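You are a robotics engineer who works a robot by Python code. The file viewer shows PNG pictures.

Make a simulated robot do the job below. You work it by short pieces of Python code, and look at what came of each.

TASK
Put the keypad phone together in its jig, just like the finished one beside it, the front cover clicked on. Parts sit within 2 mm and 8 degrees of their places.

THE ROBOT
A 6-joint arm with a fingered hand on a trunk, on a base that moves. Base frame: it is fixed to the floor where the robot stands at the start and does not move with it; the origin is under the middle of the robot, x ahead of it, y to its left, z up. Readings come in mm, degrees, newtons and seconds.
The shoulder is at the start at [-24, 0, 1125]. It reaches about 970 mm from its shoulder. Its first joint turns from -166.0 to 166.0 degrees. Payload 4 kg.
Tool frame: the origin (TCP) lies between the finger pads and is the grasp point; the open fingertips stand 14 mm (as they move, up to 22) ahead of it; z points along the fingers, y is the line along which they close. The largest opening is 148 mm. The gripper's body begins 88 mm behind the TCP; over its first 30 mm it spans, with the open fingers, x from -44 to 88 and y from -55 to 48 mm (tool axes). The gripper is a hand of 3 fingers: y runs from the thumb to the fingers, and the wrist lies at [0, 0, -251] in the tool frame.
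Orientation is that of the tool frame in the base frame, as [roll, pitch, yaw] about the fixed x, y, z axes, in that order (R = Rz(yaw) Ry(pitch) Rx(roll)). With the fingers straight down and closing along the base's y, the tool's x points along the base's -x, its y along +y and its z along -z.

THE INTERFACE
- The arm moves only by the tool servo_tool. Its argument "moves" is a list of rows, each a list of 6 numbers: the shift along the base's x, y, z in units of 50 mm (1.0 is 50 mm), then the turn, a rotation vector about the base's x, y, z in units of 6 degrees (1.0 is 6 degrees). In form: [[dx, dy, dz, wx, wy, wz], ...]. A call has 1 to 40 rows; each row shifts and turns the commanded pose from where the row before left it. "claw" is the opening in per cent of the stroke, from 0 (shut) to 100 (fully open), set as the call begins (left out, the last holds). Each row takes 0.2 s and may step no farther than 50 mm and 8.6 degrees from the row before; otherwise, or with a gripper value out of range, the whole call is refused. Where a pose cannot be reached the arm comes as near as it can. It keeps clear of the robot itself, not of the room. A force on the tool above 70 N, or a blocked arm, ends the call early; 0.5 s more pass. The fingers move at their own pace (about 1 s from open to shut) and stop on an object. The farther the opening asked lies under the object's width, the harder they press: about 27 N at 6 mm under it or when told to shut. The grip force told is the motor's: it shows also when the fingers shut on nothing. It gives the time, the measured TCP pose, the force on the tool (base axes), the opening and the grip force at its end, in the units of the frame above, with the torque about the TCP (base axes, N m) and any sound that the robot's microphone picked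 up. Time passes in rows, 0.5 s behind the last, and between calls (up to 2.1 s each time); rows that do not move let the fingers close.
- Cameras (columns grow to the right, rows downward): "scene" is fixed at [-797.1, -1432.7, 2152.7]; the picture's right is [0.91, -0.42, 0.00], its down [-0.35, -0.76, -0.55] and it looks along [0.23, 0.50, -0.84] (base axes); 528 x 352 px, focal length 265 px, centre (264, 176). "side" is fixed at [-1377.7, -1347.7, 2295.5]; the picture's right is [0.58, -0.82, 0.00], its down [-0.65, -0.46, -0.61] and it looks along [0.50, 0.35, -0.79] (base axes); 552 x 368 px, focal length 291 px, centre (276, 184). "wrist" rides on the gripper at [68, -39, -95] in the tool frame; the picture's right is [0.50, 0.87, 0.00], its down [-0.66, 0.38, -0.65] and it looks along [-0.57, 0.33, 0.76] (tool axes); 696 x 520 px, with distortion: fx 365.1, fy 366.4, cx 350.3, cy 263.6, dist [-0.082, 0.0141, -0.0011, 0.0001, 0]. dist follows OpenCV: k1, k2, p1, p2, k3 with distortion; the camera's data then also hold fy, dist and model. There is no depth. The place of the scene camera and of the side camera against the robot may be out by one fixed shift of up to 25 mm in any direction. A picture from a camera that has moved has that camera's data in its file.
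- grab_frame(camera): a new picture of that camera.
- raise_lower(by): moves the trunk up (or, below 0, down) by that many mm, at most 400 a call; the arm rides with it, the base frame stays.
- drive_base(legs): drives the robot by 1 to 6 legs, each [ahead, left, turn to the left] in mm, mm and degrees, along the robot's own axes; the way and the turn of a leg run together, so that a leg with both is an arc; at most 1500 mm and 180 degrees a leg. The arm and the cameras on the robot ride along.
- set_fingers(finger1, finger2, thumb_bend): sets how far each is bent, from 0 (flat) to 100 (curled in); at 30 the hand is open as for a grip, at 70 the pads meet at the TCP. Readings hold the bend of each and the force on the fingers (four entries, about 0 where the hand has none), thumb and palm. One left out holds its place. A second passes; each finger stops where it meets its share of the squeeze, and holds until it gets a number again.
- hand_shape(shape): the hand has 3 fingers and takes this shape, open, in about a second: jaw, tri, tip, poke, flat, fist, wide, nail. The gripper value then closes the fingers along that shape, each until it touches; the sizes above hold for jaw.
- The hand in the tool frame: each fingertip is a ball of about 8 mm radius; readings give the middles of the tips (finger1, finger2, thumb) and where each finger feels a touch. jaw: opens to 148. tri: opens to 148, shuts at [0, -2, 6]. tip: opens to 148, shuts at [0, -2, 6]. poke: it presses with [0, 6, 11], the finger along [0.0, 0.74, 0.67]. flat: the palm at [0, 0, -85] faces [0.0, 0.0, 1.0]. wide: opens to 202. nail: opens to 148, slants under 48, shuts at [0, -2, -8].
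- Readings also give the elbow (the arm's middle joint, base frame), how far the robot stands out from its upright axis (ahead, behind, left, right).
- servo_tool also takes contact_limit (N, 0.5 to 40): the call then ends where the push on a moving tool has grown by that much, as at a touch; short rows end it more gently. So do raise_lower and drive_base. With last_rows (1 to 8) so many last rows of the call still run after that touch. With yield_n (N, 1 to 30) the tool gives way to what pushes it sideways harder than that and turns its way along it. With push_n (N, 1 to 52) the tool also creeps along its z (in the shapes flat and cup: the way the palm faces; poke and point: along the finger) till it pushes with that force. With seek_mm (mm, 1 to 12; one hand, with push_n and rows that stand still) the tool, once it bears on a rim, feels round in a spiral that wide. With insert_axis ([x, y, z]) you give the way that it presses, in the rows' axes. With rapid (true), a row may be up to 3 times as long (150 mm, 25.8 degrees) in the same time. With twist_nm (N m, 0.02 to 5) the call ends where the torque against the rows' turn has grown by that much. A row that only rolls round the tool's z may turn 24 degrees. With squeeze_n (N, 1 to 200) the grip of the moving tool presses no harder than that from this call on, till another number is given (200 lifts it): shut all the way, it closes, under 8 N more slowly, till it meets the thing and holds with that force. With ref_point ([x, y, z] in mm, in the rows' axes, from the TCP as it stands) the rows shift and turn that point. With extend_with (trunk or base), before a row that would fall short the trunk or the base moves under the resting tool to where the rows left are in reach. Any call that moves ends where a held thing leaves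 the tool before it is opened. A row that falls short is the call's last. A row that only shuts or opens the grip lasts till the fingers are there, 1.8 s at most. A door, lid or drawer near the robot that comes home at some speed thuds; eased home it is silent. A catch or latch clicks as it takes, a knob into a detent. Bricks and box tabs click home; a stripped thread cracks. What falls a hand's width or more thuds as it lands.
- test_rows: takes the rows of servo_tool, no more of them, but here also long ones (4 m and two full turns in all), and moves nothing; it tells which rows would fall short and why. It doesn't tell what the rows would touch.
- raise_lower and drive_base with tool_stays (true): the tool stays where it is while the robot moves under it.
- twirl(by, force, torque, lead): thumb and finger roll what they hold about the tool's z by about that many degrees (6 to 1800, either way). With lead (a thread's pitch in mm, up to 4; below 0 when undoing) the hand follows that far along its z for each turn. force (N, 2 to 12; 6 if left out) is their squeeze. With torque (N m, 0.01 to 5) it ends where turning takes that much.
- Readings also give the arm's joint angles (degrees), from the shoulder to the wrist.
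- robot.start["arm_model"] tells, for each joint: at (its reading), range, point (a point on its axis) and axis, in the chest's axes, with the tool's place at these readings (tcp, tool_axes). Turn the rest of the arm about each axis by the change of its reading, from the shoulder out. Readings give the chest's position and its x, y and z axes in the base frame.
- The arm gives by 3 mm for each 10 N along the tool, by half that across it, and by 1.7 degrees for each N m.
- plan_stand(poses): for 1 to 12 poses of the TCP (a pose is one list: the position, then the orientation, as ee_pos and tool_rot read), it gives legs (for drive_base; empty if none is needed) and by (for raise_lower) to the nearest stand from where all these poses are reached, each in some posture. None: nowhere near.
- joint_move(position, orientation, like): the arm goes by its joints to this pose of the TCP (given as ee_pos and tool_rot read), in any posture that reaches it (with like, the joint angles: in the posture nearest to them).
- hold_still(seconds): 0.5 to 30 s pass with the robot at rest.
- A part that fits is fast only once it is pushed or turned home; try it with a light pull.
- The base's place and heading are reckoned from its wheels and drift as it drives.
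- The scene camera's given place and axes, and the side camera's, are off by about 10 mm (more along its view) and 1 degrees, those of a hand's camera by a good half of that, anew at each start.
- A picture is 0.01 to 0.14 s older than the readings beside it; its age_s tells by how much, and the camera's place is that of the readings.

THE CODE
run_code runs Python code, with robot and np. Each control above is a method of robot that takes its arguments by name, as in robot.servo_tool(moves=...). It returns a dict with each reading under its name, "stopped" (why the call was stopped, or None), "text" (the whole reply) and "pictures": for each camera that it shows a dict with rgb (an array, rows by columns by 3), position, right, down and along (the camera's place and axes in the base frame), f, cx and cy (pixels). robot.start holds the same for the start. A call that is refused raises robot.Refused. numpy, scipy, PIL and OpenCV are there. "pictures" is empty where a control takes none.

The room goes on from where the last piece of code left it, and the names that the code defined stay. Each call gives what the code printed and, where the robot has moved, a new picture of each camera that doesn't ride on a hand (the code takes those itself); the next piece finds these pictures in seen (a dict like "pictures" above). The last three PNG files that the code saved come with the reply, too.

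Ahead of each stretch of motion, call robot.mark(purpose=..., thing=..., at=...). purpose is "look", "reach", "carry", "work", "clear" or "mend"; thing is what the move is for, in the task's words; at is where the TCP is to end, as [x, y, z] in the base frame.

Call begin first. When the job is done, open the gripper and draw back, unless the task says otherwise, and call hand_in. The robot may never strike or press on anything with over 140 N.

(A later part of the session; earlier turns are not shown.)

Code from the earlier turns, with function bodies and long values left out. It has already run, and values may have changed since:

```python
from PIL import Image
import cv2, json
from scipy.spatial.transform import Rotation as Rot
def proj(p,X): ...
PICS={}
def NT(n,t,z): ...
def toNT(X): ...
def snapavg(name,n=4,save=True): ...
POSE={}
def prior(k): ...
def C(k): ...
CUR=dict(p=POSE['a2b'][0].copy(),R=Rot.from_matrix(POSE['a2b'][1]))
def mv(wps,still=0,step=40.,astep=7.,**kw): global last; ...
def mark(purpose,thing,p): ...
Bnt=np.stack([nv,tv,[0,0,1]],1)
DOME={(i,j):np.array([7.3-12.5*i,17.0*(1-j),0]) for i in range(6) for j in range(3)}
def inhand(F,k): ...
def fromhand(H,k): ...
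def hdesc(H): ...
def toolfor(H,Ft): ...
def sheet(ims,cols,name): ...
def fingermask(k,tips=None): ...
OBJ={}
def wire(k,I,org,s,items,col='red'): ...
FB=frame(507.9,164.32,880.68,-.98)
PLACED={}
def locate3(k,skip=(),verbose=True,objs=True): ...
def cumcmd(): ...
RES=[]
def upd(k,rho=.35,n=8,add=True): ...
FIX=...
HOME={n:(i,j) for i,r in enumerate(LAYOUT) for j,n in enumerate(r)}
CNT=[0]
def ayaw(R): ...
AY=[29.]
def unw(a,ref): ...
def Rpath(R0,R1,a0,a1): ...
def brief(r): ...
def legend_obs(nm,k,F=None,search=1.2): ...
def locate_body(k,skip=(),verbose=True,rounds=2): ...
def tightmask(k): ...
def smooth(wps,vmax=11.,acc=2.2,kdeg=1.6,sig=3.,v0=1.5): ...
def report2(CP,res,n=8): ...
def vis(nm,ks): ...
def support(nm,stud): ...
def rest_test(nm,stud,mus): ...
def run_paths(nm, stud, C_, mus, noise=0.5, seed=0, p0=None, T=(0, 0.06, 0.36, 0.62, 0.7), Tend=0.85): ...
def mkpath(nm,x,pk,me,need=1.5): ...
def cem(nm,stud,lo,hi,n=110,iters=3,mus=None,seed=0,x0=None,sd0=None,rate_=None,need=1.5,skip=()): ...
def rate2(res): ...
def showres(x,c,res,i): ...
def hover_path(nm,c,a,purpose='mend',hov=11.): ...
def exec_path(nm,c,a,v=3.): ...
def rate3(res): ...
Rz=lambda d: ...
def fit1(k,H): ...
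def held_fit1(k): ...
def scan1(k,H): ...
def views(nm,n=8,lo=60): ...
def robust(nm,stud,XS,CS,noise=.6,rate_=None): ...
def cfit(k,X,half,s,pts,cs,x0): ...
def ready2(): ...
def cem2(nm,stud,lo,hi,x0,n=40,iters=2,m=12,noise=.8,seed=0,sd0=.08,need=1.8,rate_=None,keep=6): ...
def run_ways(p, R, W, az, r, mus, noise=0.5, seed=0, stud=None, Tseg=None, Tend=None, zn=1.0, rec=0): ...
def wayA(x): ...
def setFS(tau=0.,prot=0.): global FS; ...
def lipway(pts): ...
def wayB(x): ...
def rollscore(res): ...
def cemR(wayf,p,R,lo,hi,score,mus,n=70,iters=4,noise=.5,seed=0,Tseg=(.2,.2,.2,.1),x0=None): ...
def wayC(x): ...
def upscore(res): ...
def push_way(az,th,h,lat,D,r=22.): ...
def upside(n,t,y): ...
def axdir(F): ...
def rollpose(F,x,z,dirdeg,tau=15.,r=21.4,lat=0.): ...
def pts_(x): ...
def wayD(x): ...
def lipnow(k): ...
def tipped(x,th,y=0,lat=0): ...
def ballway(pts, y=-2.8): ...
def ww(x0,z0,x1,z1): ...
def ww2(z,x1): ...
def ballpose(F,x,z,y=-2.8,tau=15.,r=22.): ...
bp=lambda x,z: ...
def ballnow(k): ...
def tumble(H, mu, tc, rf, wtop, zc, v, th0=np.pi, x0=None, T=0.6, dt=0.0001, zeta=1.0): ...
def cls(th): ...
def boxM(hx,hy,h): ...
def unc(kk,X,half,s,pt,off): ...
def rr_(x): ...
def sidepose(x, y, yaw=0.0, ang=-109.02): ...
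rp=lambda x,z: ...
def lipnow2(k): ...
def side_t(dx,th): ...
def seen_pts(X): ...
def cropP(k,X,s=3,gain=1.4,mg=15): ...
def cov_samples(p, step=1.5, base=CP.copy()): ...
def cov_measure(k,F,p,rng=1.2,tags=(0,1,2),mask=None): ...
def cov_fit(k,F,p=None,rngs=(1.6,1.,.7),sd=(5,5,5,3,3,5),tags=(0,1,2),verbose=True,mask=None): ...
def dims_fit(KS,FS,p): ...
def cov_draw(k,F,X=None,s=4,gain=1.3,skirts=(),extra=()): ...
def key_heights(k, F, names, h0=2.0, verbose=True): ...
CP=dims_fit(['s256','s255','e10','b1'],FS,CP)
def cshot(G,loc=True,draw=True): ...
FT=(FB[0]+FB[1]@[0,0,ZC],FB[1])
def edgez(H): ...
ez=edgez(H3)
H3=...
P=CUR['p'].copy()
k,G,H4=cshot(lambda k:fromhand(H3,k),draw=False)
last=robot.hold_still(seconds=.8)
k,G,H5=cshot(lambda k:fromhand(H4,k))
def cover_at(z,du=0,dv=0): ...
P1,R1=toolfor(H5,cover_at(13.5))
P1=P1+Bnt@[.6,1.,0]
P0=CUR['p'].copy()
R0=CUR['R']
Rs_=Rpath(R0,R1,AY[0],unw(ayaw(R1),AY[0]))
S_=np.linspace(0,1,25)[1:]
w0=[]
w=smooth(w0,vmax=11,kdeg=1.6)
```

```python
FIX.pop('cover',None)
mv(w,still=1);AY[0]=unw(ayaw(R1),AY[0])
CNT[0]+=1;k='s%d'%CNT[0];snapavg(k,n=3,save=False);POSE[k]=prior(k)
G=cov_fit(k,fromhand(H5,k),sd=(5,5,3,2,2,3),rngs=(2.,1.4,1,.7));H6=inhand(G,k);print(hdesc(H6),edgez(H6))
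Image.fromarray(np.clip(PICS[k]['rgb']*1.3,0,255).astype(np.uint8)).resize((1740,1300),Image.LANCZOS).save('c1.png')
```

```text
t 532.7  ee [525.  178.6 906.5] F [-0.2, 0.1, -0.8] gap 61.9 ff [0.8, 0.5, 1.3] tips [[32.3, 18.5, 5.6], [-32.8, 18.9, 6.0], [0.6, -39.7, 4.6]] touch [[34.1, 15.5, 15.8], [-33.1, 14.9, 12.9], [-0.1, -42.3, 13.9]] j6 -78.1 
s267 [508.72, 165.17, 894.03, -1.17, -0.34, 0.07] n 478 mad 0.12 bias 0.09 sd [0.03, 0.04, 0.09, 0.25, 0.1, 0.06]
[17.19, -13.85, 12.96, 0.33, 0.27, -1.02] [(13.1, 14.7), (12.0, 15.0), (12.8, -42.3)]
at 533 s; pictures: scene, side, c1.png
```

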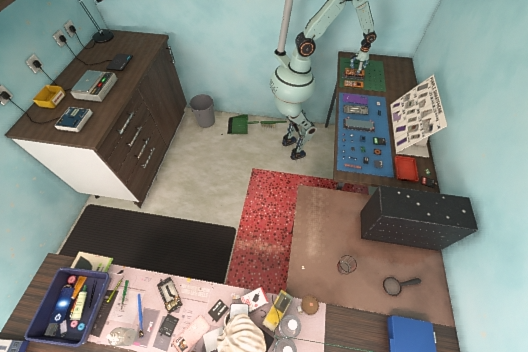

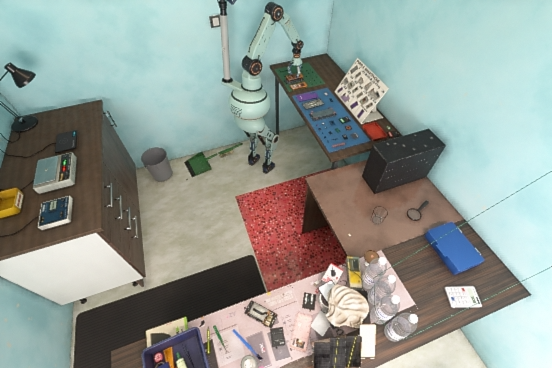

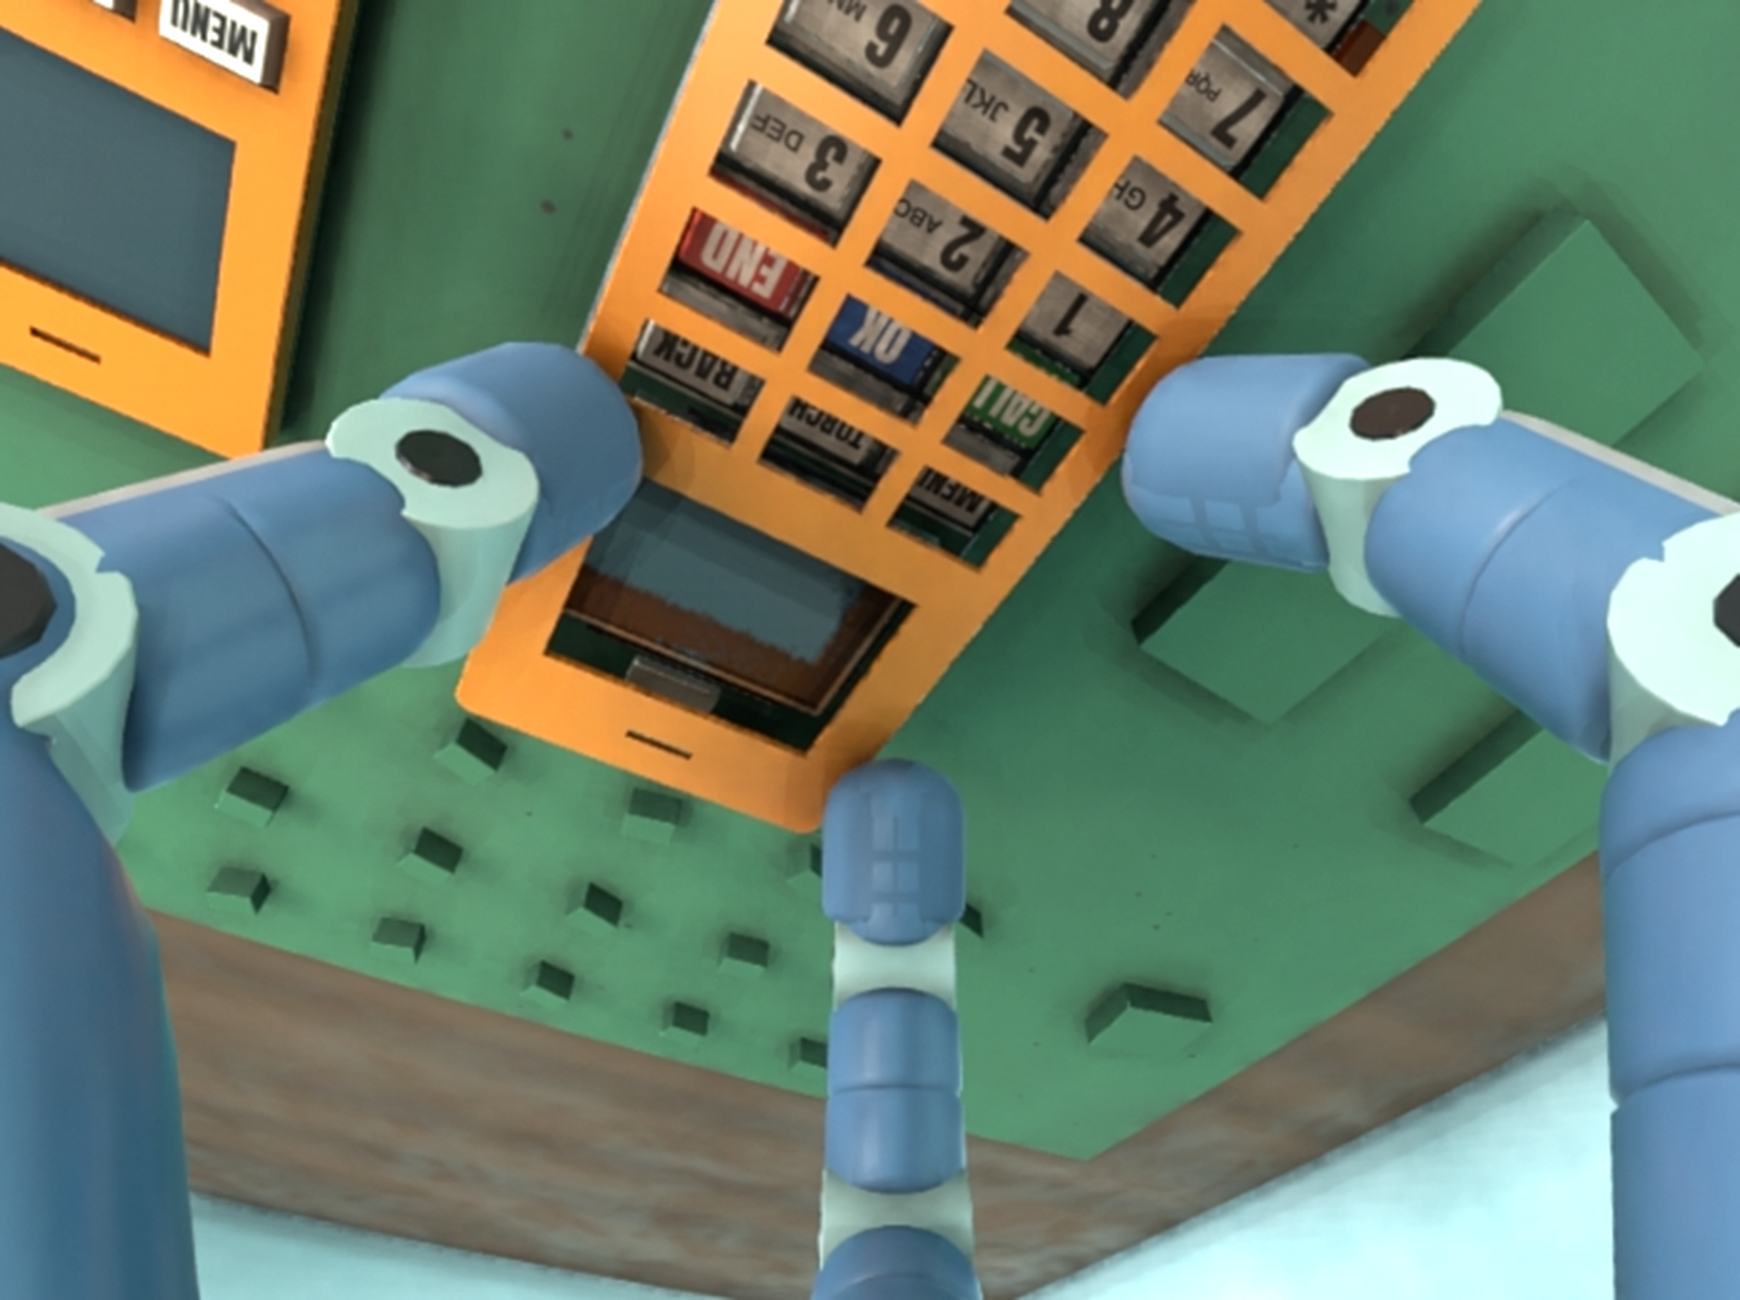

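```python
def hole_mask(k,G,th=1.5):
    c=C(k);S=4;m=np.zeros((520*S,696*S),np.uint8)
    for j in DOME:
        u,v,_=DOME[j];ms=[]
        for z in (0,-th):
            Q=np.array([(u-CP[3],v-CP[4],z),(u+CP[3],v-CP[4],z),(u+CP[3],v+CP[4],z),(u-CP[3],v+CP[4],z)]);W=G[0]+Q@G[1].T
            if ((W-c['position'])@c['along']).min()<20: break
            t=np.zeros_like(m);cv2.fillPoly(t,[np.round((proj(c,W)+.5)*S).astype(np.int32)],1);ms.append(t)
        if len(ms)==2: m|=ms[0]&ms[1]
    vis=cv2.resize(m.astype(np.float32),(696,520),interpolation=cv2.INTER_AREA)>.99
    return np.maximum((~vis).astype(np.uint8),fingermask(k)*0+tightmask(k))
def cov_state(k,H,P_init=None):
    PICS[k]['oc']=hole_mask(k,fromhand(H,k))
    it=locate_body(k,rounds=3)
    G=fromhand(H,k);e=np.r_[(G[0]-FB[0])@FB[1],Rot.from_matrix(FB[1].T@G[1]).as_rotvec(degrees=True)[[2,0,1]]]
    print('cover vs body: u,v,z(top),yaw,roll,pitch',e.round(2).tolist());return G,e
locate3(k,skip=list(PLACED));print(toNT(POSE[k][0]))
G,e=cov_state(k,H6)
I=cov_draw(k,G,X=G[0]+np.array([[a,b,0] for a in (-60,25) for b in (-30,30)])@G[1].T,s=4);
def draw_keys(k,G,s=4,name='c1.png'):
    X=G[0]+np.array([[a,b,0] for a in (-60,25) for b in (-30,30)])@G[1].T;I,o=cropP(k,X,s,1.6);I2=wire(k,I.copy(),o,s,[OBJ[n] for n in PLACED]);sheet([I,I2],2,name)
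draw_keys(k,G,3)
```

```text
loc s267 [526.39 178.79 906.54] d [-0.05  0.16  0.02] sd [0.15 0.17 0.27] 11 bad []
[526.4 178.8 906.5]
body loc s267 [526.23, 177.99, 907.08] moved [-0.16, -0.8, 0.54] rot [0.04, -0.03, -0.08] sd [0.06, 0.06, 0.13] 7:0.5 BACK:0.3 2:0.3 TORCH:0.2 5:0.2 3:1.4 CALL:0.2 4:0.3 1:0.5 6:1.2 MENU:0.2
cover vs body: u,v,z(top),yaw,roll,pitch [0.51, 0.19, 13.9, -0.27, -0.29, 0.06]
at 533 s; pictures: none, as the robot has not moved
```

```python
RES[:]=[];upd(k);COV=dict(H=H6,k=k)
def cov_shot():
    CNT[0]+=1;k='s%d'%CNT[0];snapavg(k,n=3,save=False);POSE[k]=prior(k)
    G=cov_fit(k,fromhand(COV['H'],k),sd=(5,5,3,2,2,3),rngs=(1.4,1,.7),verbose=False);H=inhand(G,k);print('in hand',hdesc(H),edgez(H))
    locate3(k,skip=list(PLACED),verbose=False);POSE[k]=(POSE[k][0]+Bnt@[-.15,-.7,.5],POSE[k][1]);G,e=cov_state(k,H);upd(k);COV.update(H=H,k=k,e=e,G=G);draw_keys(k,G,3);return k,G,e
def cov_move(z,rho=.6,step=2.5,**kw):
    k,H=COV['k'],COV['H'];P,R=toolfor(H,cover_at(z));Rm_=Rot.from_matrix(POSE[k][1])
    cum,_=cumcmd();b=np.mean([r[0] for r in RES[-5:]],0);CUR['p']=cum+b+rho*(POSE[k][0]-cum-b)
    dR=R*Rm_.inv();print('delta',((P-CUR['p'])@FB[1]).round(2),dR.as_rotvec(degrees=True).round(2))
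    mv([(P,dR*CUR['R'] if dR.magnitude()>np.radians(.12) else CUR['R'],step)],still=1,**kw)
    if last['stopped']: RES[:]=[]
cov_move(8.3);k,G,e=cov_shot()
```

```text
resid [0. 0. 0.]
delta [-0.6 -0.2 -5.5] [ 0.2 -0.2  0.3]
t 533.9  ee [524.8 177.3 900.8] F [0.8, -0.5, -0.3] gap 61.9 ff [0.6, 0.6, 1.4] tips [[32.3, 18.5, 5.6], [-32.8, 18.9, 6.0], [0.6, -39.7, 4.6]] touch [[34.7, 15.0, 13.8], [-33.5, 15.0, 14.1], [1.2, -42.2, 14.0]] j6 -79.4 
in hand [17.2, -13.86, 12.81, 0.37, 0.49, -0.79] [(12.8, 14.6), (11.9, 15.1), (12.8, -42.3)]
body loc s268 [525.58, 176.69, 900.64] moved [0.07, -0.31, 0.07] rot [0.05, -0.06, 0.01] sd [0.04, 0.05, 0.1] 7:0.5 BACK:0.2 2:0.3 TORCH:0.2 8:0.1 5:0.2 3:1.3 CALL:0.2 4:0.4 1:0.5 6:1.4 MENU:0.2
cover vs body: u,v,z(top),yaw,roll,pitch [-0.05, -1.16, 7.55, 0.05, 0.2, 0.27]
resid [-0.03 -0.57 -0.46]
at 534 s; pictures: scene, side
```

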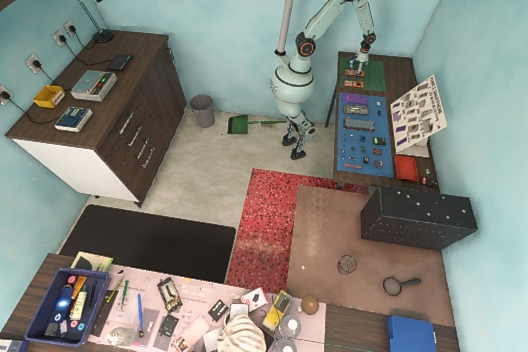

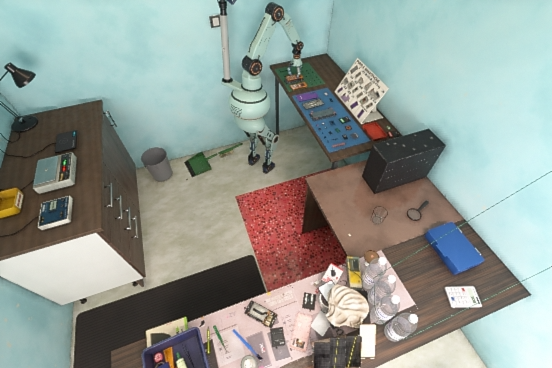

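```python
def draw_keys(k,G,s=3,name='c1.png'):
    X=G[0]+np.array([[a,b,0] for a in (-60,25) for b in (-30,30)])@G[1].T;I,o=cropP(k,X,s,1.6);I.save(name)
mv([(CUR['p']+FB[1]@[.05,.95,.2],CUR['R'],2)],still=1)
k,G,e=cov_shot()
```

```text
t 534.3  ee [524.4 178.8 900.9] F [-0.4, 0.1, 0.3] gap 61.9 ff [0.8, 0.6, 1.4] tips [[32.3, 18.5, 5.6], [-32.8, 18.9, 6.0], [0.6, -39.7, 4.6]] touch [[34.2, 15.1, 14.2], [-33.1, 15.2, 14.0], [1.7, -43.3, 13.8]] j6 -79.1 
in hand [17.2, -13.87, 12.76, 0.36, 0.45, -0.76] [(12.7, 14.6), (11.9, 15.0), (12.8, -42.4)]
body loc s269 [525.42, 177.92, 900.67] moved [0.06, -0.28, -0.21] rot [0.05, -0.06, -0.02] sd [0.04, 0.05, 0.11] 7:0.6 BACK:0.2 2:0.3 TORCH:0.3 8:0.0 5:0.2 3:1.3 CALL:0.2 4:0.3 1:0.4 6:1.3 MENU:0.2
cover vs body: u,v,z(top),yaw,roll,pitch [-0.26, 0.07, 7.65, -0.0, 0.16, 0.39]
resid [-0.17 -0.19 -0.42]
at 534 s; pictures: scene, side, c1.png
```

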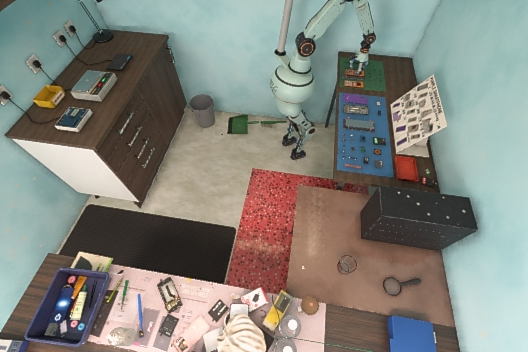

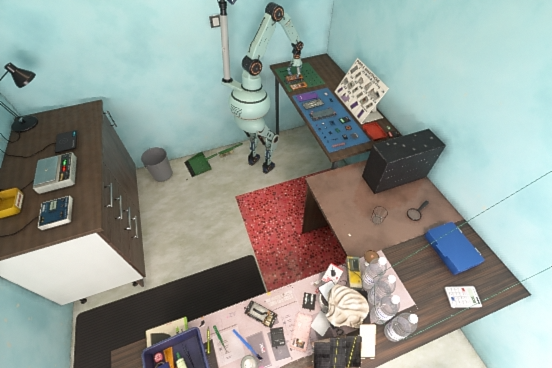

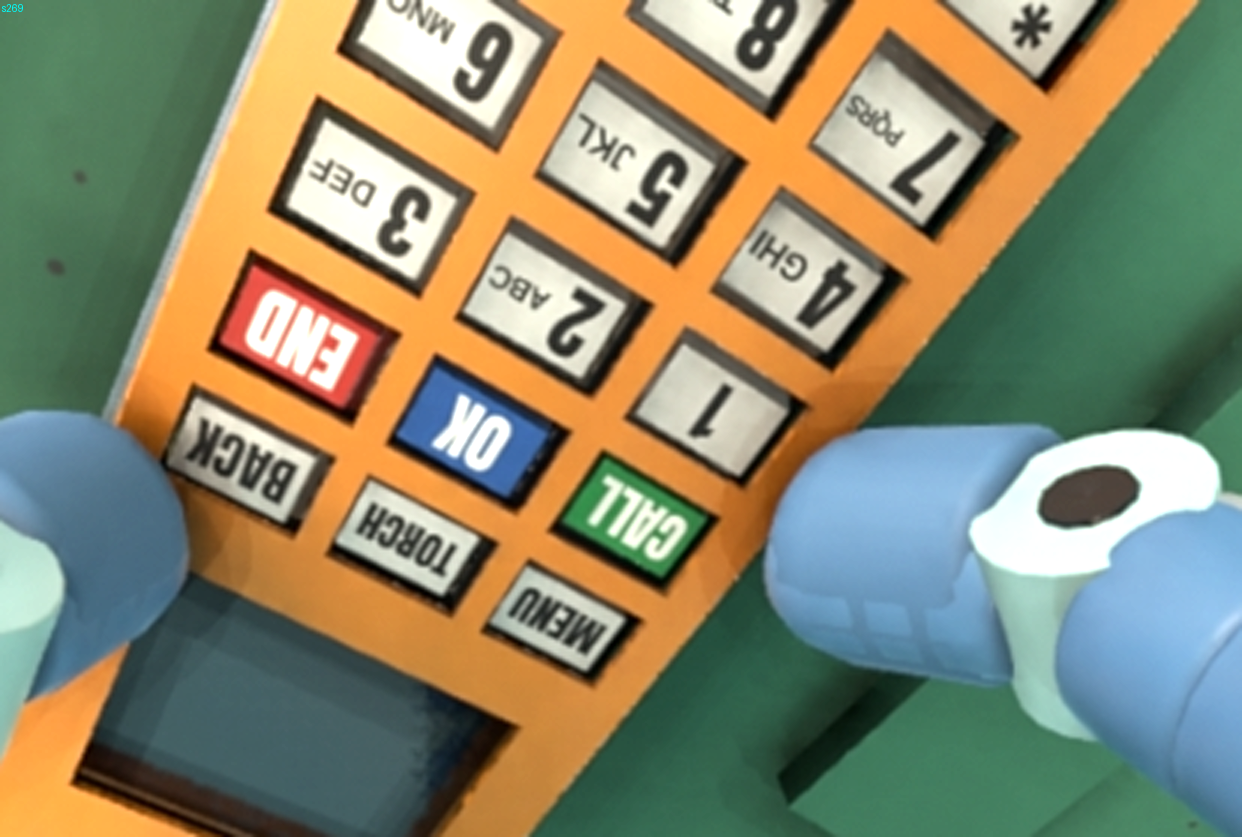

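```python
P=CUR['p']+FB[1]@[.15,0,-3.4]
mv([(P,CUR['R'],1.2)],still=1,contact_limit=2.)
if last['stopped']: RES[:]=[]
k,G,e=cov_shot()
```

```text
t 535.5  ee [525.4 181.2 899. ] F [-0.4, 0.3, 0.5] gap 61.9 ff [0.6, 0.6, 1.8] tips [[32.3, 18.5, 5.6], [-32.8, 18.9, 6.0], [0.6, -39.7, 4.6]] touch [[34.0, 15.4, 14.1], [-32.9, 14.0, 13.5], [1.4, -42.0, 14.0]] j6 -78.9 
in hand [17.23, -13.84, 12.76, 0.36, 0.2, -1.16] [(13.0, 14.7), (11.7, 15.1), (12.5, -42.3)]
body loc s270 [525.42, 178.42, 898.73] moved [0.04, -0.74, -0.03] rot [0.03, -0.04, -0.11] sd [0.05, 0.06, 0.14] 7:0.7 BACK:0.4 2:0.7 TORCH:0.7 8:1.4 5:1.2 3:2.0 CALL:1.4 4:0.3 1:1.8 6:0.9 MENU:0.1
cover vs body: u,v,z(top),yaw,roll,pitch [-0.31, 0.64, 5.68, -0.1, -0.08, -0.09]
resid [-0.24  0.24  0.78]
at 536 s; pictures: scene, side, c1.png
```

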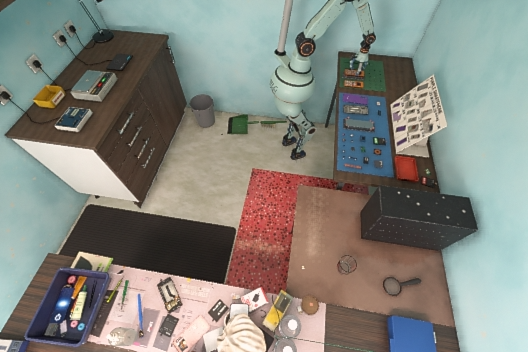

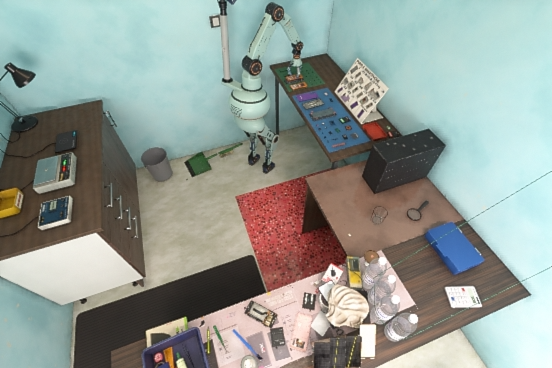

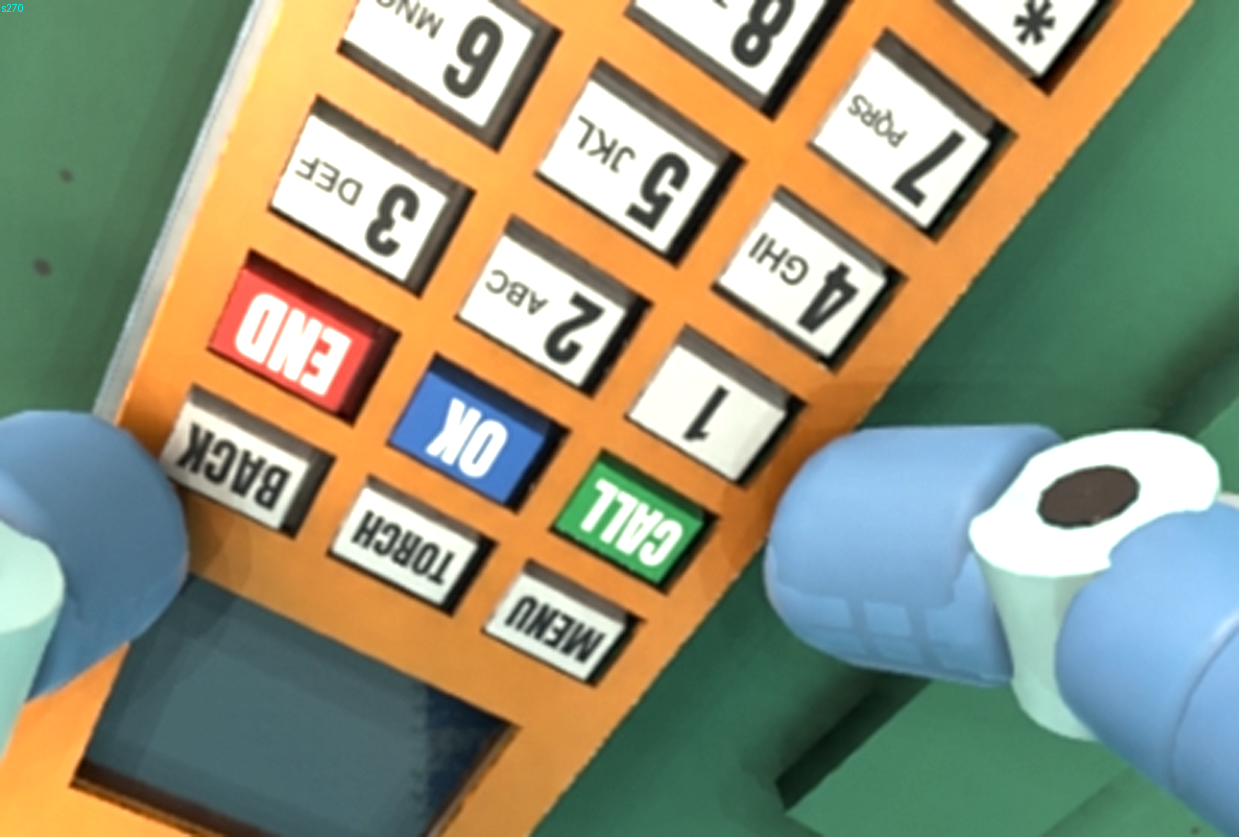

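```python
P=CUR['p']+FB[1]@[.15,-.6,-1.6]
mark('work','front cover',P)
mv([(P,CUR['R'],.8)],still=2,contact_limit=3.)
if last['stopped']: RES[:]=[]
print(last['text'][-600:])
k,G,e=cov_shot()
```

```text
t 537.0 STOP stopped in row 5: the force on the tool changed by as much as was asked; the commanded pose now lies on the row's line, as far along as the tool got ee [524.7 177.9 896.8] F [0.2, -0.2, 0.1] gap 62.0 ff [0.6, 0.4, 1.6] tips [[32.3, 18.5, 5.6], [-32.8, 18.9, 6.0], [0.6, -39.7, 4.6]] touch [[32.3, 15.0, 15.3], [-33.9, 15.4, 15.4], [-0.3, -42.2, 14.2]] j6 -79.2 {'heard': 'snap'}
 [-33.9, 15.4, 15.4], [-0.3, -42.2, 14.2]]
joint angles: [19.0, 22.8, 0.0, 120.8, 4.8, 30.5, -79.2]
elbow: [353.2, -60.4, 1428.7]
joints allow a turn about the tool's z of: [250.0, -90.0]
trunk travel left (down, up): [-275.0, 42.0]
robot x, y, heading: [174.0, -0.8, -0.5]
stands out: [445.0, 278.0, 360.0, 260.0]
chest position: [113.6, 0.1, 1129.3]
chest axes: [[0.9912, -0.0062, -0.1323], [0.0063, 1.0, 0.0], [0.1323, -0.0009, 0.9912]]
heard: snap
stopped in row 5: the force on the tool changed by as much as was asked; the commanded pose now lies on the row's line, as far along as the tool got
in hand [17.23, -13.74, 12.82, 0.17, -0.18, -1.22] [(13.2, 14.8), (11.9, 15.0), (12.4, -42.3)]
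body loc s271 [525.56, 177.03, 897.25] moved [0.11, -1.1, -0.12] rot [0.02, -0.05, -0.02] sd [0.05, 0.05, 0.13] 7:0.8 BACK:0.3 2:0.8 TORCH:0.6 8:1.3 5:1.2 3:2.0 CALL:1.4 4:0.3 1:1.9 6:0.9 MENU:0.0
cover vs body: u,v,z(top),yaw,roll,pitch [-0.12, -0.68, 4.15, -0.18, -0.43, -0.1]
resid [0. 0. 0.]
at 537 s; pictures: scene, side, c1.png
```

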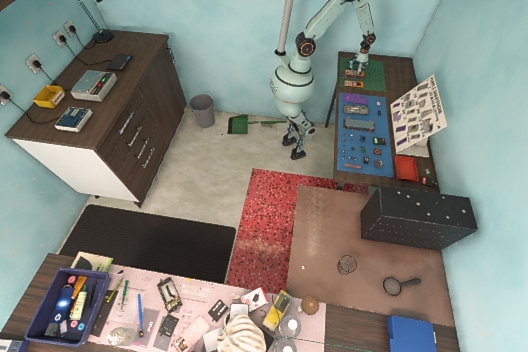

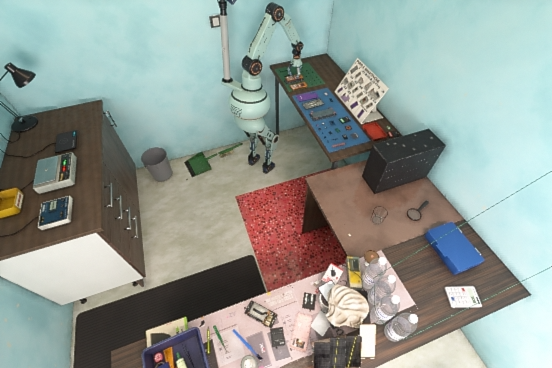

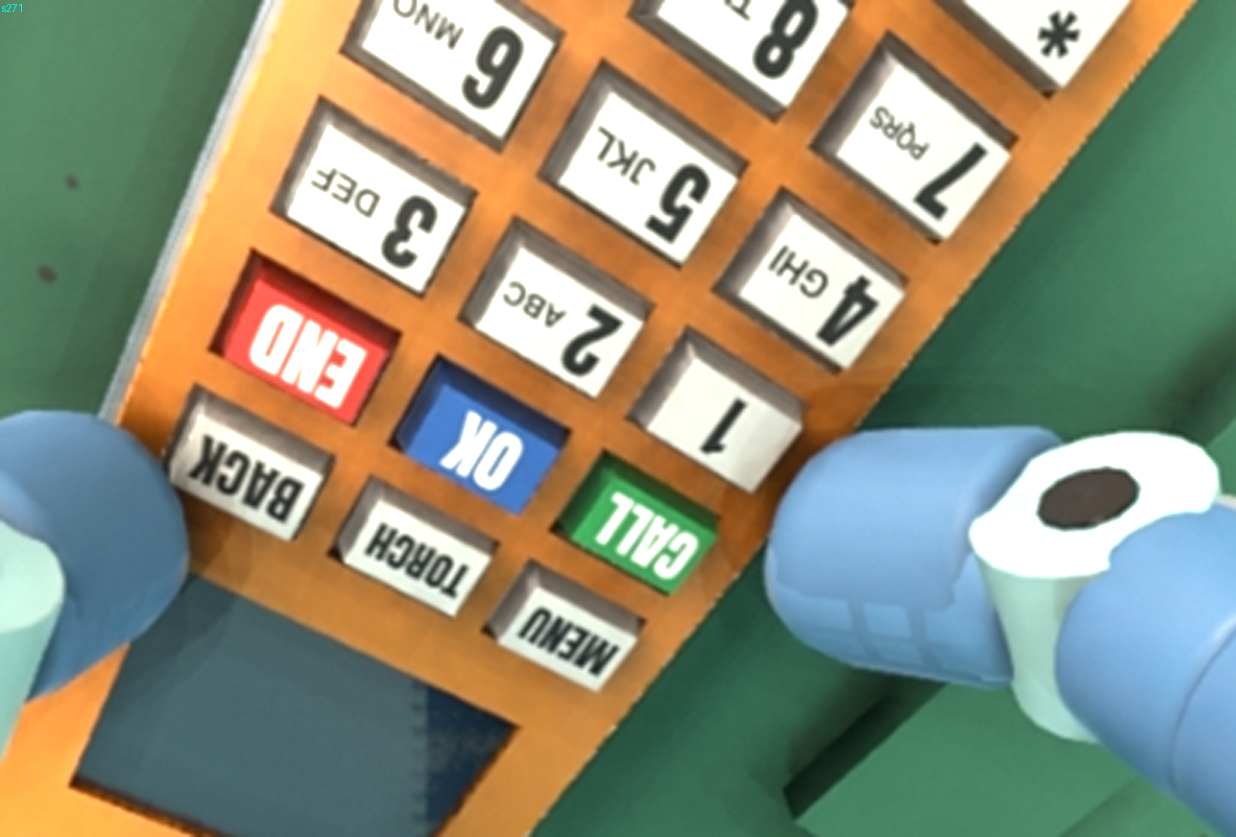

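```python
P0=CUR['p'].copy();P=P0+[0,0,-3.2]
mark('work','front cover',P)
mv([(P,CUR['R'],.8)],still=2,contact_limit=8.)
if last['stopped']: RES[:]=[]
print({q:last.get(q) for q in ('heard','mean force','contact_force','finger forces')})
k,G,e=cov_shot()
```

```text
t 538.9  ee [525.5 179.2 896.2] F [-0.47, -0.09, 2.58] gap 62.1 ff [0.6, 1.0, 3.1] tips [[32.3, 18.5, 5.6], [-31.8, 19.2, 5.5], [0.6, -39.7, 4.6]] touch [[32.5, 15.5, 15.1], [-33.7, 14.7, 12.3], [0.5, -41.0, 12.6]] j6 -79.0 
{'heard': None, 'mean force': [-0.47, -0.09, 2.58], 'contact_force': [-0.2, -0.5, 2.8], 'finger forces': [0.6, 1.0, 0.1, 0.0, 3.1, 0.0]}
in hand [17.48, -13.8, 12.18, 0.21, 0.14, -1.09] [(12.4, 14.7), (11.2, 15.0), (11.9, -42.3)]
body loc s272 [525.8, 177.15, 896.53] moved [-0.07, -0.84, 0.16] rot [0.02, -0.03, -0.15] sd [0.05, 0.05, 0.13] 7:0.7 BACK:0.4 2:0.8 TORCH:0.7 8:1.5 5:1.2 3:2.0 CALL:1.4 4:0.3 1:1.9 6:0.8 MENU:0.1
cover vs body: u,v,z(top),yaw,roll,pitch [-0.1, -0.63, 4.06, -0.14, -0.17, -0.08]
resid [0.12 0.06 1.24]
at 539 s; pictures: scene, side, c1.png
```

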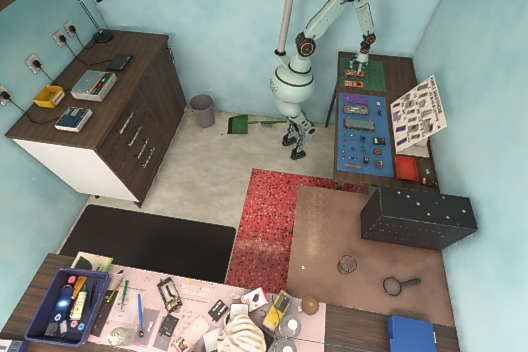

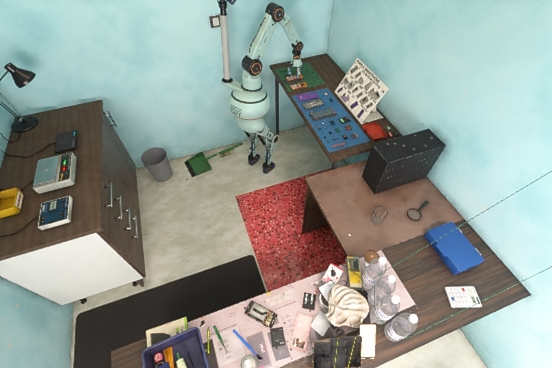

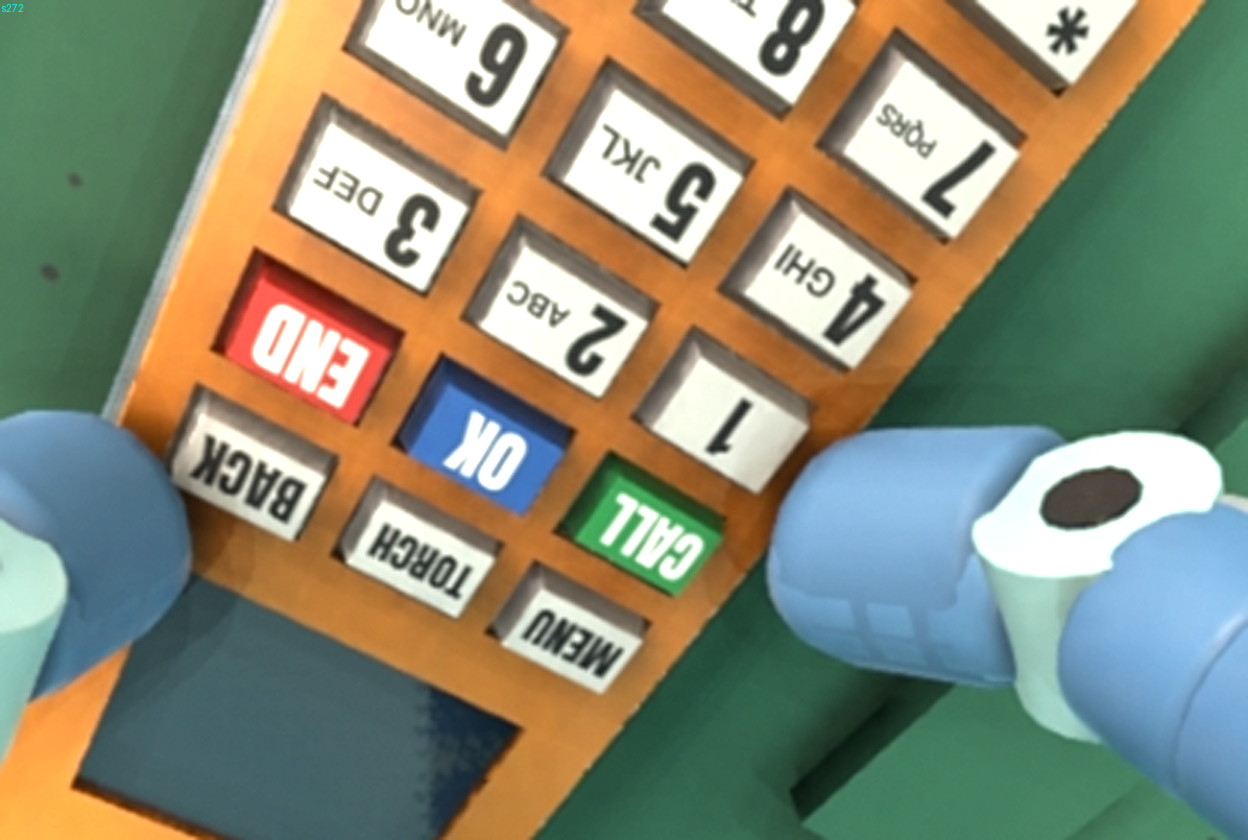

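```python
P=CUR['p']+[0,0,-6]
mv([(P,CUR['R'],1.2)],still=2,contact_limit=8.)
if last['stopped']: RES[:]=[]
print({q:last.get(q) for q in ('heard','mean force','contact_force','finger forces')})
k,G,e=cov_shot()
```

```text
t 540.3 STOP stopped in row 5: the force on the tool changed by as much as was asked; the commanded pose now lies on the row's line, as far along as the tool got ee [525.6 179.2 895.8] F [-0.1, -0.6, 3.7] gap 62.2 ff [0.7, 1.0, 3.2] tips [[32.3, 18.5, 5.6], [-31.1, 19.0, 5.3], [0.6, -39.7, 4.6]] touch [[33.5, 15.1, 14.4], [-31.9, 15.4, 12.2], [-0.4, -41.0, 13.3]] j6 -78.1 
{'heard': None, 'mean force': None, 'contact_force': [-0.1, -0.6, 3.7], 'finger forces': [0.7, 1.0, 0.0, 0.0, 3.2, 0.0]}
in hand [17.6, -13.76, 11.86, 0.22, 0.47, -0.92] [(11.9, 14.8), (10.8, 15.0), (11.8, -42.3)]
body loc s273 [525.89, 177.17, 896.17] moved [-0.09, -0.88, -0.03] rot [0.02, -0.05, -0.19] sd [0.05, 0.05, 0.13] 7:0.8 BACK:0.3 2:0.8 TORCH:0.7 8:1.4 5:1.3 3:2.1 CALL:1.4 4:0.3 1:1.9 6:0.8 MENU:0.1
cover vs body: u,v,z(top),yaw,roll,pitch [-0.11, -0.64, 4.09, -0.15, -0.25, 0.0]
resid [0. 0. 0.]
at 540 s; pictures: scene, side, c1.png
```

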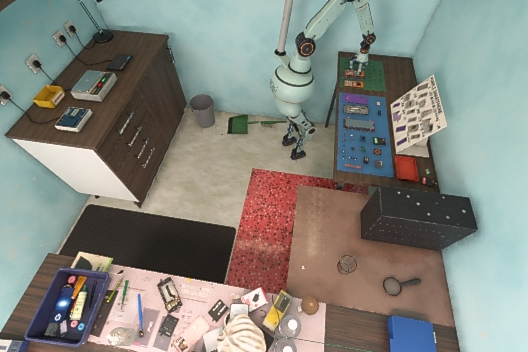

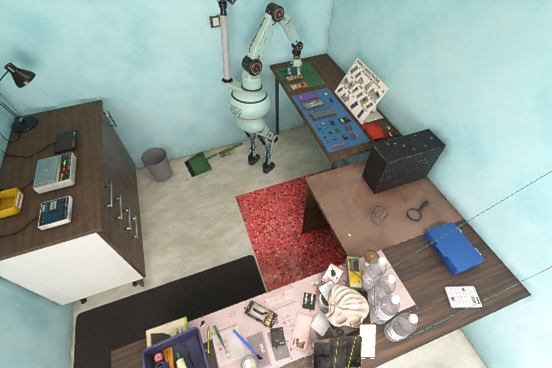

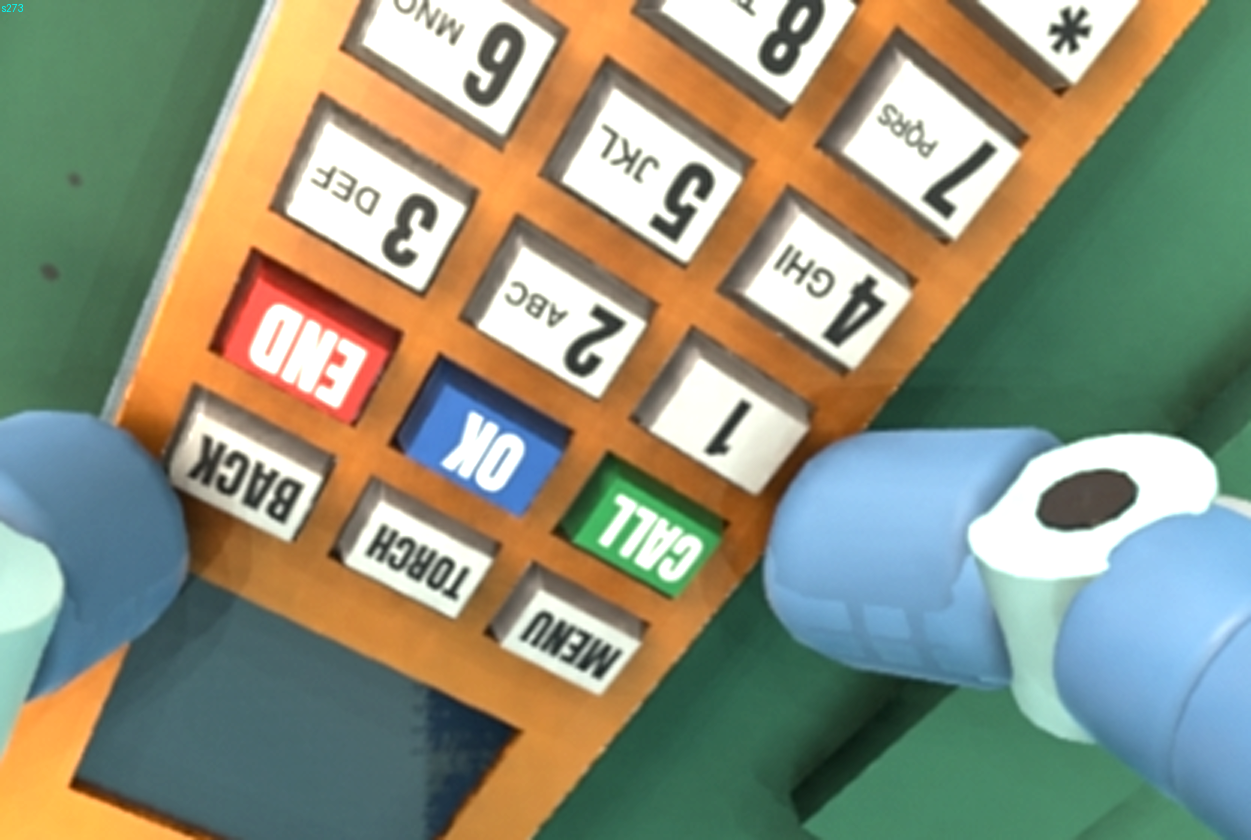

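```python
P=CUR['p']+[0,0,3.4]
mark('work','front cover',P)
mv([(P,CUR['R'],1.2)],still=2)
if last['stopped']: RES[:]=[]
print({q:last.get(q) for q in ('heard','mean force','contact_force','finger forces')})
k,G,e=cov_shot()
Pk=POSE[k];POSE[k]=prior(k);locate3(k,skip=list(PLACED));print('by mat marks: cover top',((fromhand(COV['H'],k)[0]+Bnt@[-.15,-.7,.5]-FB[0])@FB[1]).round(2));POSE[k]=Pk
```

```text
t 541.5  ee [525.5 178.8 897.8] F [-0.31, 0.14, -0.45] gap 62.3 ff [0.6, 0.5, 1.1] tips [[32.3, 18.5, 5.6], [-32.7, 18.8, 4.9], [0.6, -39.7, 4.6]] touch [[33.2, 15.0, 15.4], [-32.8, 15.5, 14.4], [2.0, -41.6, 14.4]] j6 -78.5 
{'heard': None, 'mean force': [-0.31, 0.14, -0.45], 'contact_force': [0.5, 0.0, -0.5], 'finger forces': [0.6, 0.5, 0.0, 0.0, 1.1, 0.1]}
in hand [17.53, -13.68, 13.35, 0.26, -0.28, -2.22] [(14.1, 14.9), (11.6, 15.1), (12.5, -42.2)]
body loc s274 [525.92, 176.95, 897.92] moved [0.05, -1.19, -1.11] rot [0.17, 0.04, -0.29] sd [0.05, 0.06, 0.15] 7:0.2 BACK:0.4 2:1.0 TORCH:1.0 8:1.3 5:1.5 3:1.5 CALL:1.3 4:0.4 1:2.0 6:1.3 MENU:0.4
cover vs body: u,v,z(top),yaw,roll,pitch [-0.12, -0.64, 4.31, -0.36, -0.69, -1.13]
resid [ 0.02 -0.11 -0.83]
loc s274 [526.03 178.85 898.53] d [-0.26 -0.24  0.36] sd [0.15 0.16 0.27] 11 bad []
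by mat marks: cover top [-0.1  0.4  5.4]
at 542 s; pictures: scene, side, c1.png
```

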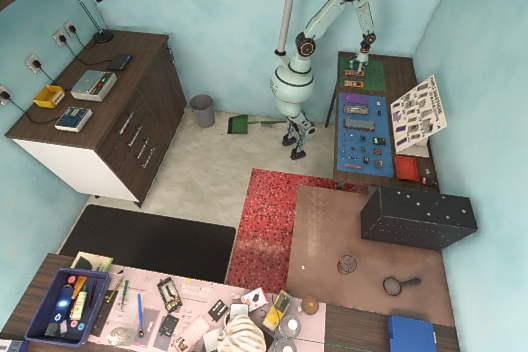

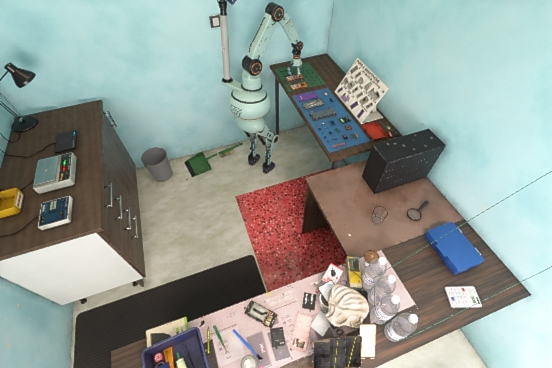

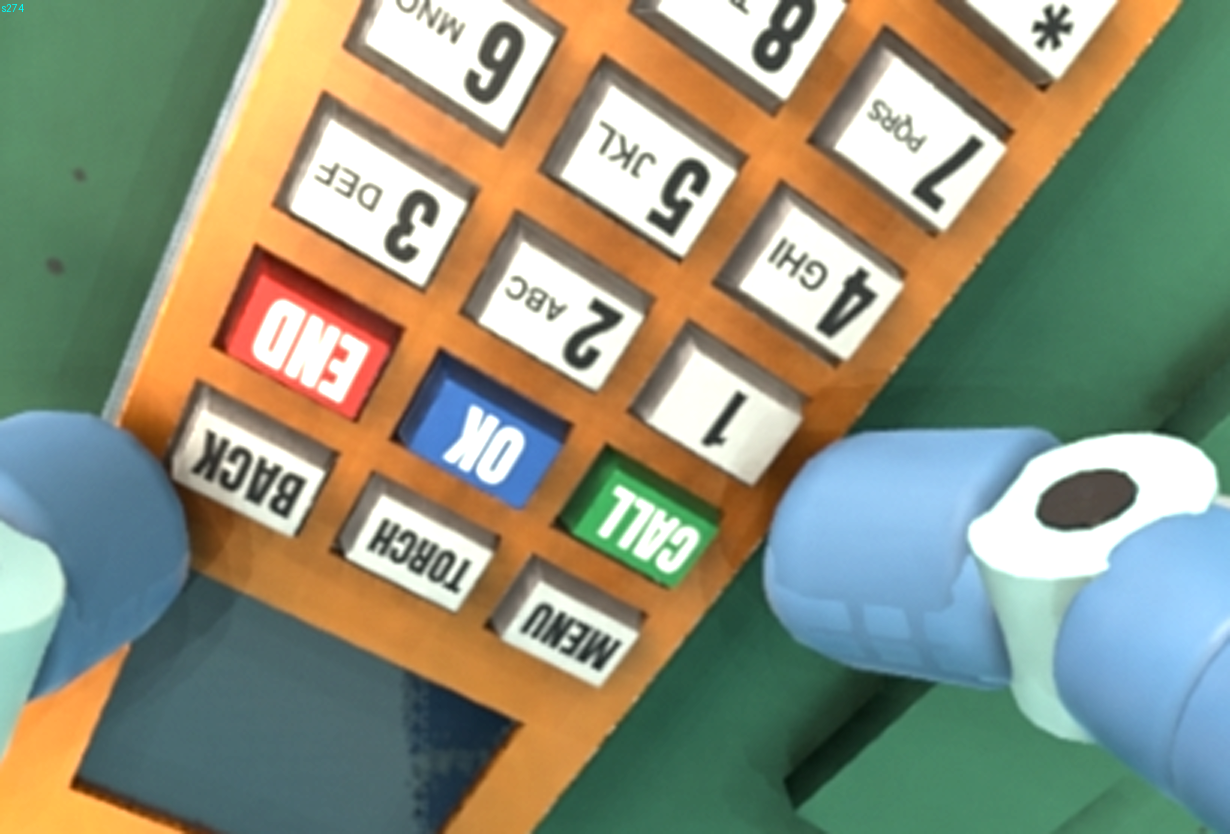

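```python
def keys_in_cover(k,h=2.3,G=None):
    G=cov_fit(k,G if G is not None else fromhand(COV['H'],k),verbose=False,sd=(5,5,3,2,2,3),rngs=(2,1.4,1,.7));out={}
    for nm in HOME:
        F=(G[0]+G[1]@(DOME[HOME[nm]]+[0,0,h-5.7]),G[1])
        try: o=legend_obs(nm,k,F=F,search=1.5)
        except Exception: o=None
        if o is not None: out[nm]=o[2]
    return G,out
O={}
for q in ('s270','s273','s274'):
    PICS[q]['oc']=tightmask(q)*0+fingermask(q)*0+tightmask(q);Gq,O[q]=keys_in_cover(q,h=2.3 if q!='s270' else .7)
    print(q,{n:x.round(2).tolist() for n,x in O[q].items()})
print('change on pulling',np.mean([O['s274'][n]-O['s273'][n] for n in O['s274'] if n in O['s273']],0).round(3))
```

```text
s270 {'MENU': [0.41, -0.85], 'TORCH': [0.21, -0.84], 'BACK': [0.41, -0.72], 'CALL': [0.13, -0.77], 'END': [0.48, -0.76], '1': [0.63, -0.73], '2': [0.43, -0.71], '3': [0.45, -0.84], '4': [0.07, -0.77], '5': [0.56, -0.85], '6': [0.1, -0.78], '7': [0.61, -0.82], '8': [0.2, -0.85]}
s273 {'MENU': [0.21, 0.44], 'TORCH': [-0.0, 0.45], 'BACK': [0.19, 0.55], 'CALL': [-0.09, 0.52], 'END': [0.28, 0.54], '1': [0.39, 0.53], '2': [0.25, 0.54], '3': [0.27, 0.43], '4': [-0.16, 0.48], '5': [0.36, 0.4], '6': [-0.07, 0.47], '7': [0.38, 0.42], '8': [0.03, 0.36]}
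s274 {'MENU': [0.21, 0.43], 'TORCH': [-0.01, 0.43], 'BACK': [0.18, 0.54], 'CALL': [-0.07, 0.51], 'END': [0.29, 0.54], '1': [0.4, 0.53], '2': [0.26, 0.55], '3': [0.28, 0.42], '4': [-0.15, 0.5], '5': [0.38, 0.41], '6': [-0.06, 0.47], '7': [0.38, 0.44], '8': [0.03, 0.38]}
change on pulling [0. 0.]
at 542 s; pictures: none, as the robot has not moved
```

```python
P=CUR['p']+[0,0,-2.2]
mark('work','front cover',P)
mv([(P,CUR['R'],1.2)],still=1,contact_limit=3.)
if last['stopped']: RES[:]=[]
Pend=NT(520,172,955);mark('clear','front cover',Pend)
mv([],still=2,claw=56,squeeze_n=2.5)
P0=CUR['p'].copy()
mv([(P0+[0,0,4],CUR['R'],5),(P0+[0,0,14],CUR['R'],12),(P0+(Pend-P0)*np.array([.5,.5,.6]),CUR['R'],30),(Pend,CUR['R'],30)],still=1,claw=75,squeeze_n=200)
CNT[0]+=1;k='s%d'%CNT[0];snapavg(k,n=3,save=False);locate3(k,skip=list(PLACED));upd(k)
Image.fromarray(np.clip(PICS[k]['rgb']*1.1,0,255).astype(np.uint8)).resize((1740,1300),Image.LANCZOS).save('c1.png')
```

```text
t 542.3  ee [525.2 178.2 896.4] F [-0.3, 0.8, 0.6] gap 62.3 ff [0.5, 0.5, 1.5] tips [[32.3, 18.5, 5.6], [-30.2, 18.8, 4.2], [0.5, -39.9, 6.2]] touch [[32.8, 14.8, 14.3], [-33.1, 15.1, 13.8], [0.9, -41.5, 14.1]] j6 -78.5 
t 543.5  ee [525.5 178.3 896.2] F [-0.2, 0.19, 0.12] gap 81.2 ff [0.0, 0.0, 0.0] tips [[42.0, 24.9, 6.4], [-41.7, 23.9, 5.0], [0.1, -49.0, 5.6]] touch None j6 -78.5 
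t 544.9  ee [520.1 173.7 954.8] F [0.0, -0.5, 0.1] gap 108.5 ff [0.0, 0.0, 0.1] tips [[54.7, 31.0, 5.8], [-55.1, 31.5, 6.6], [0.2, -64.0, 5.6]] touch None j6 -78.5 
loc s275 [520.6  173.47 955.6 ] d [-0.29  0.04  0.53] sd [0.13 0.18 0.14] 20 bad []
resid [0.4  0.96 0.21]
at 545 s; pictures: scene, side, c1.png
```

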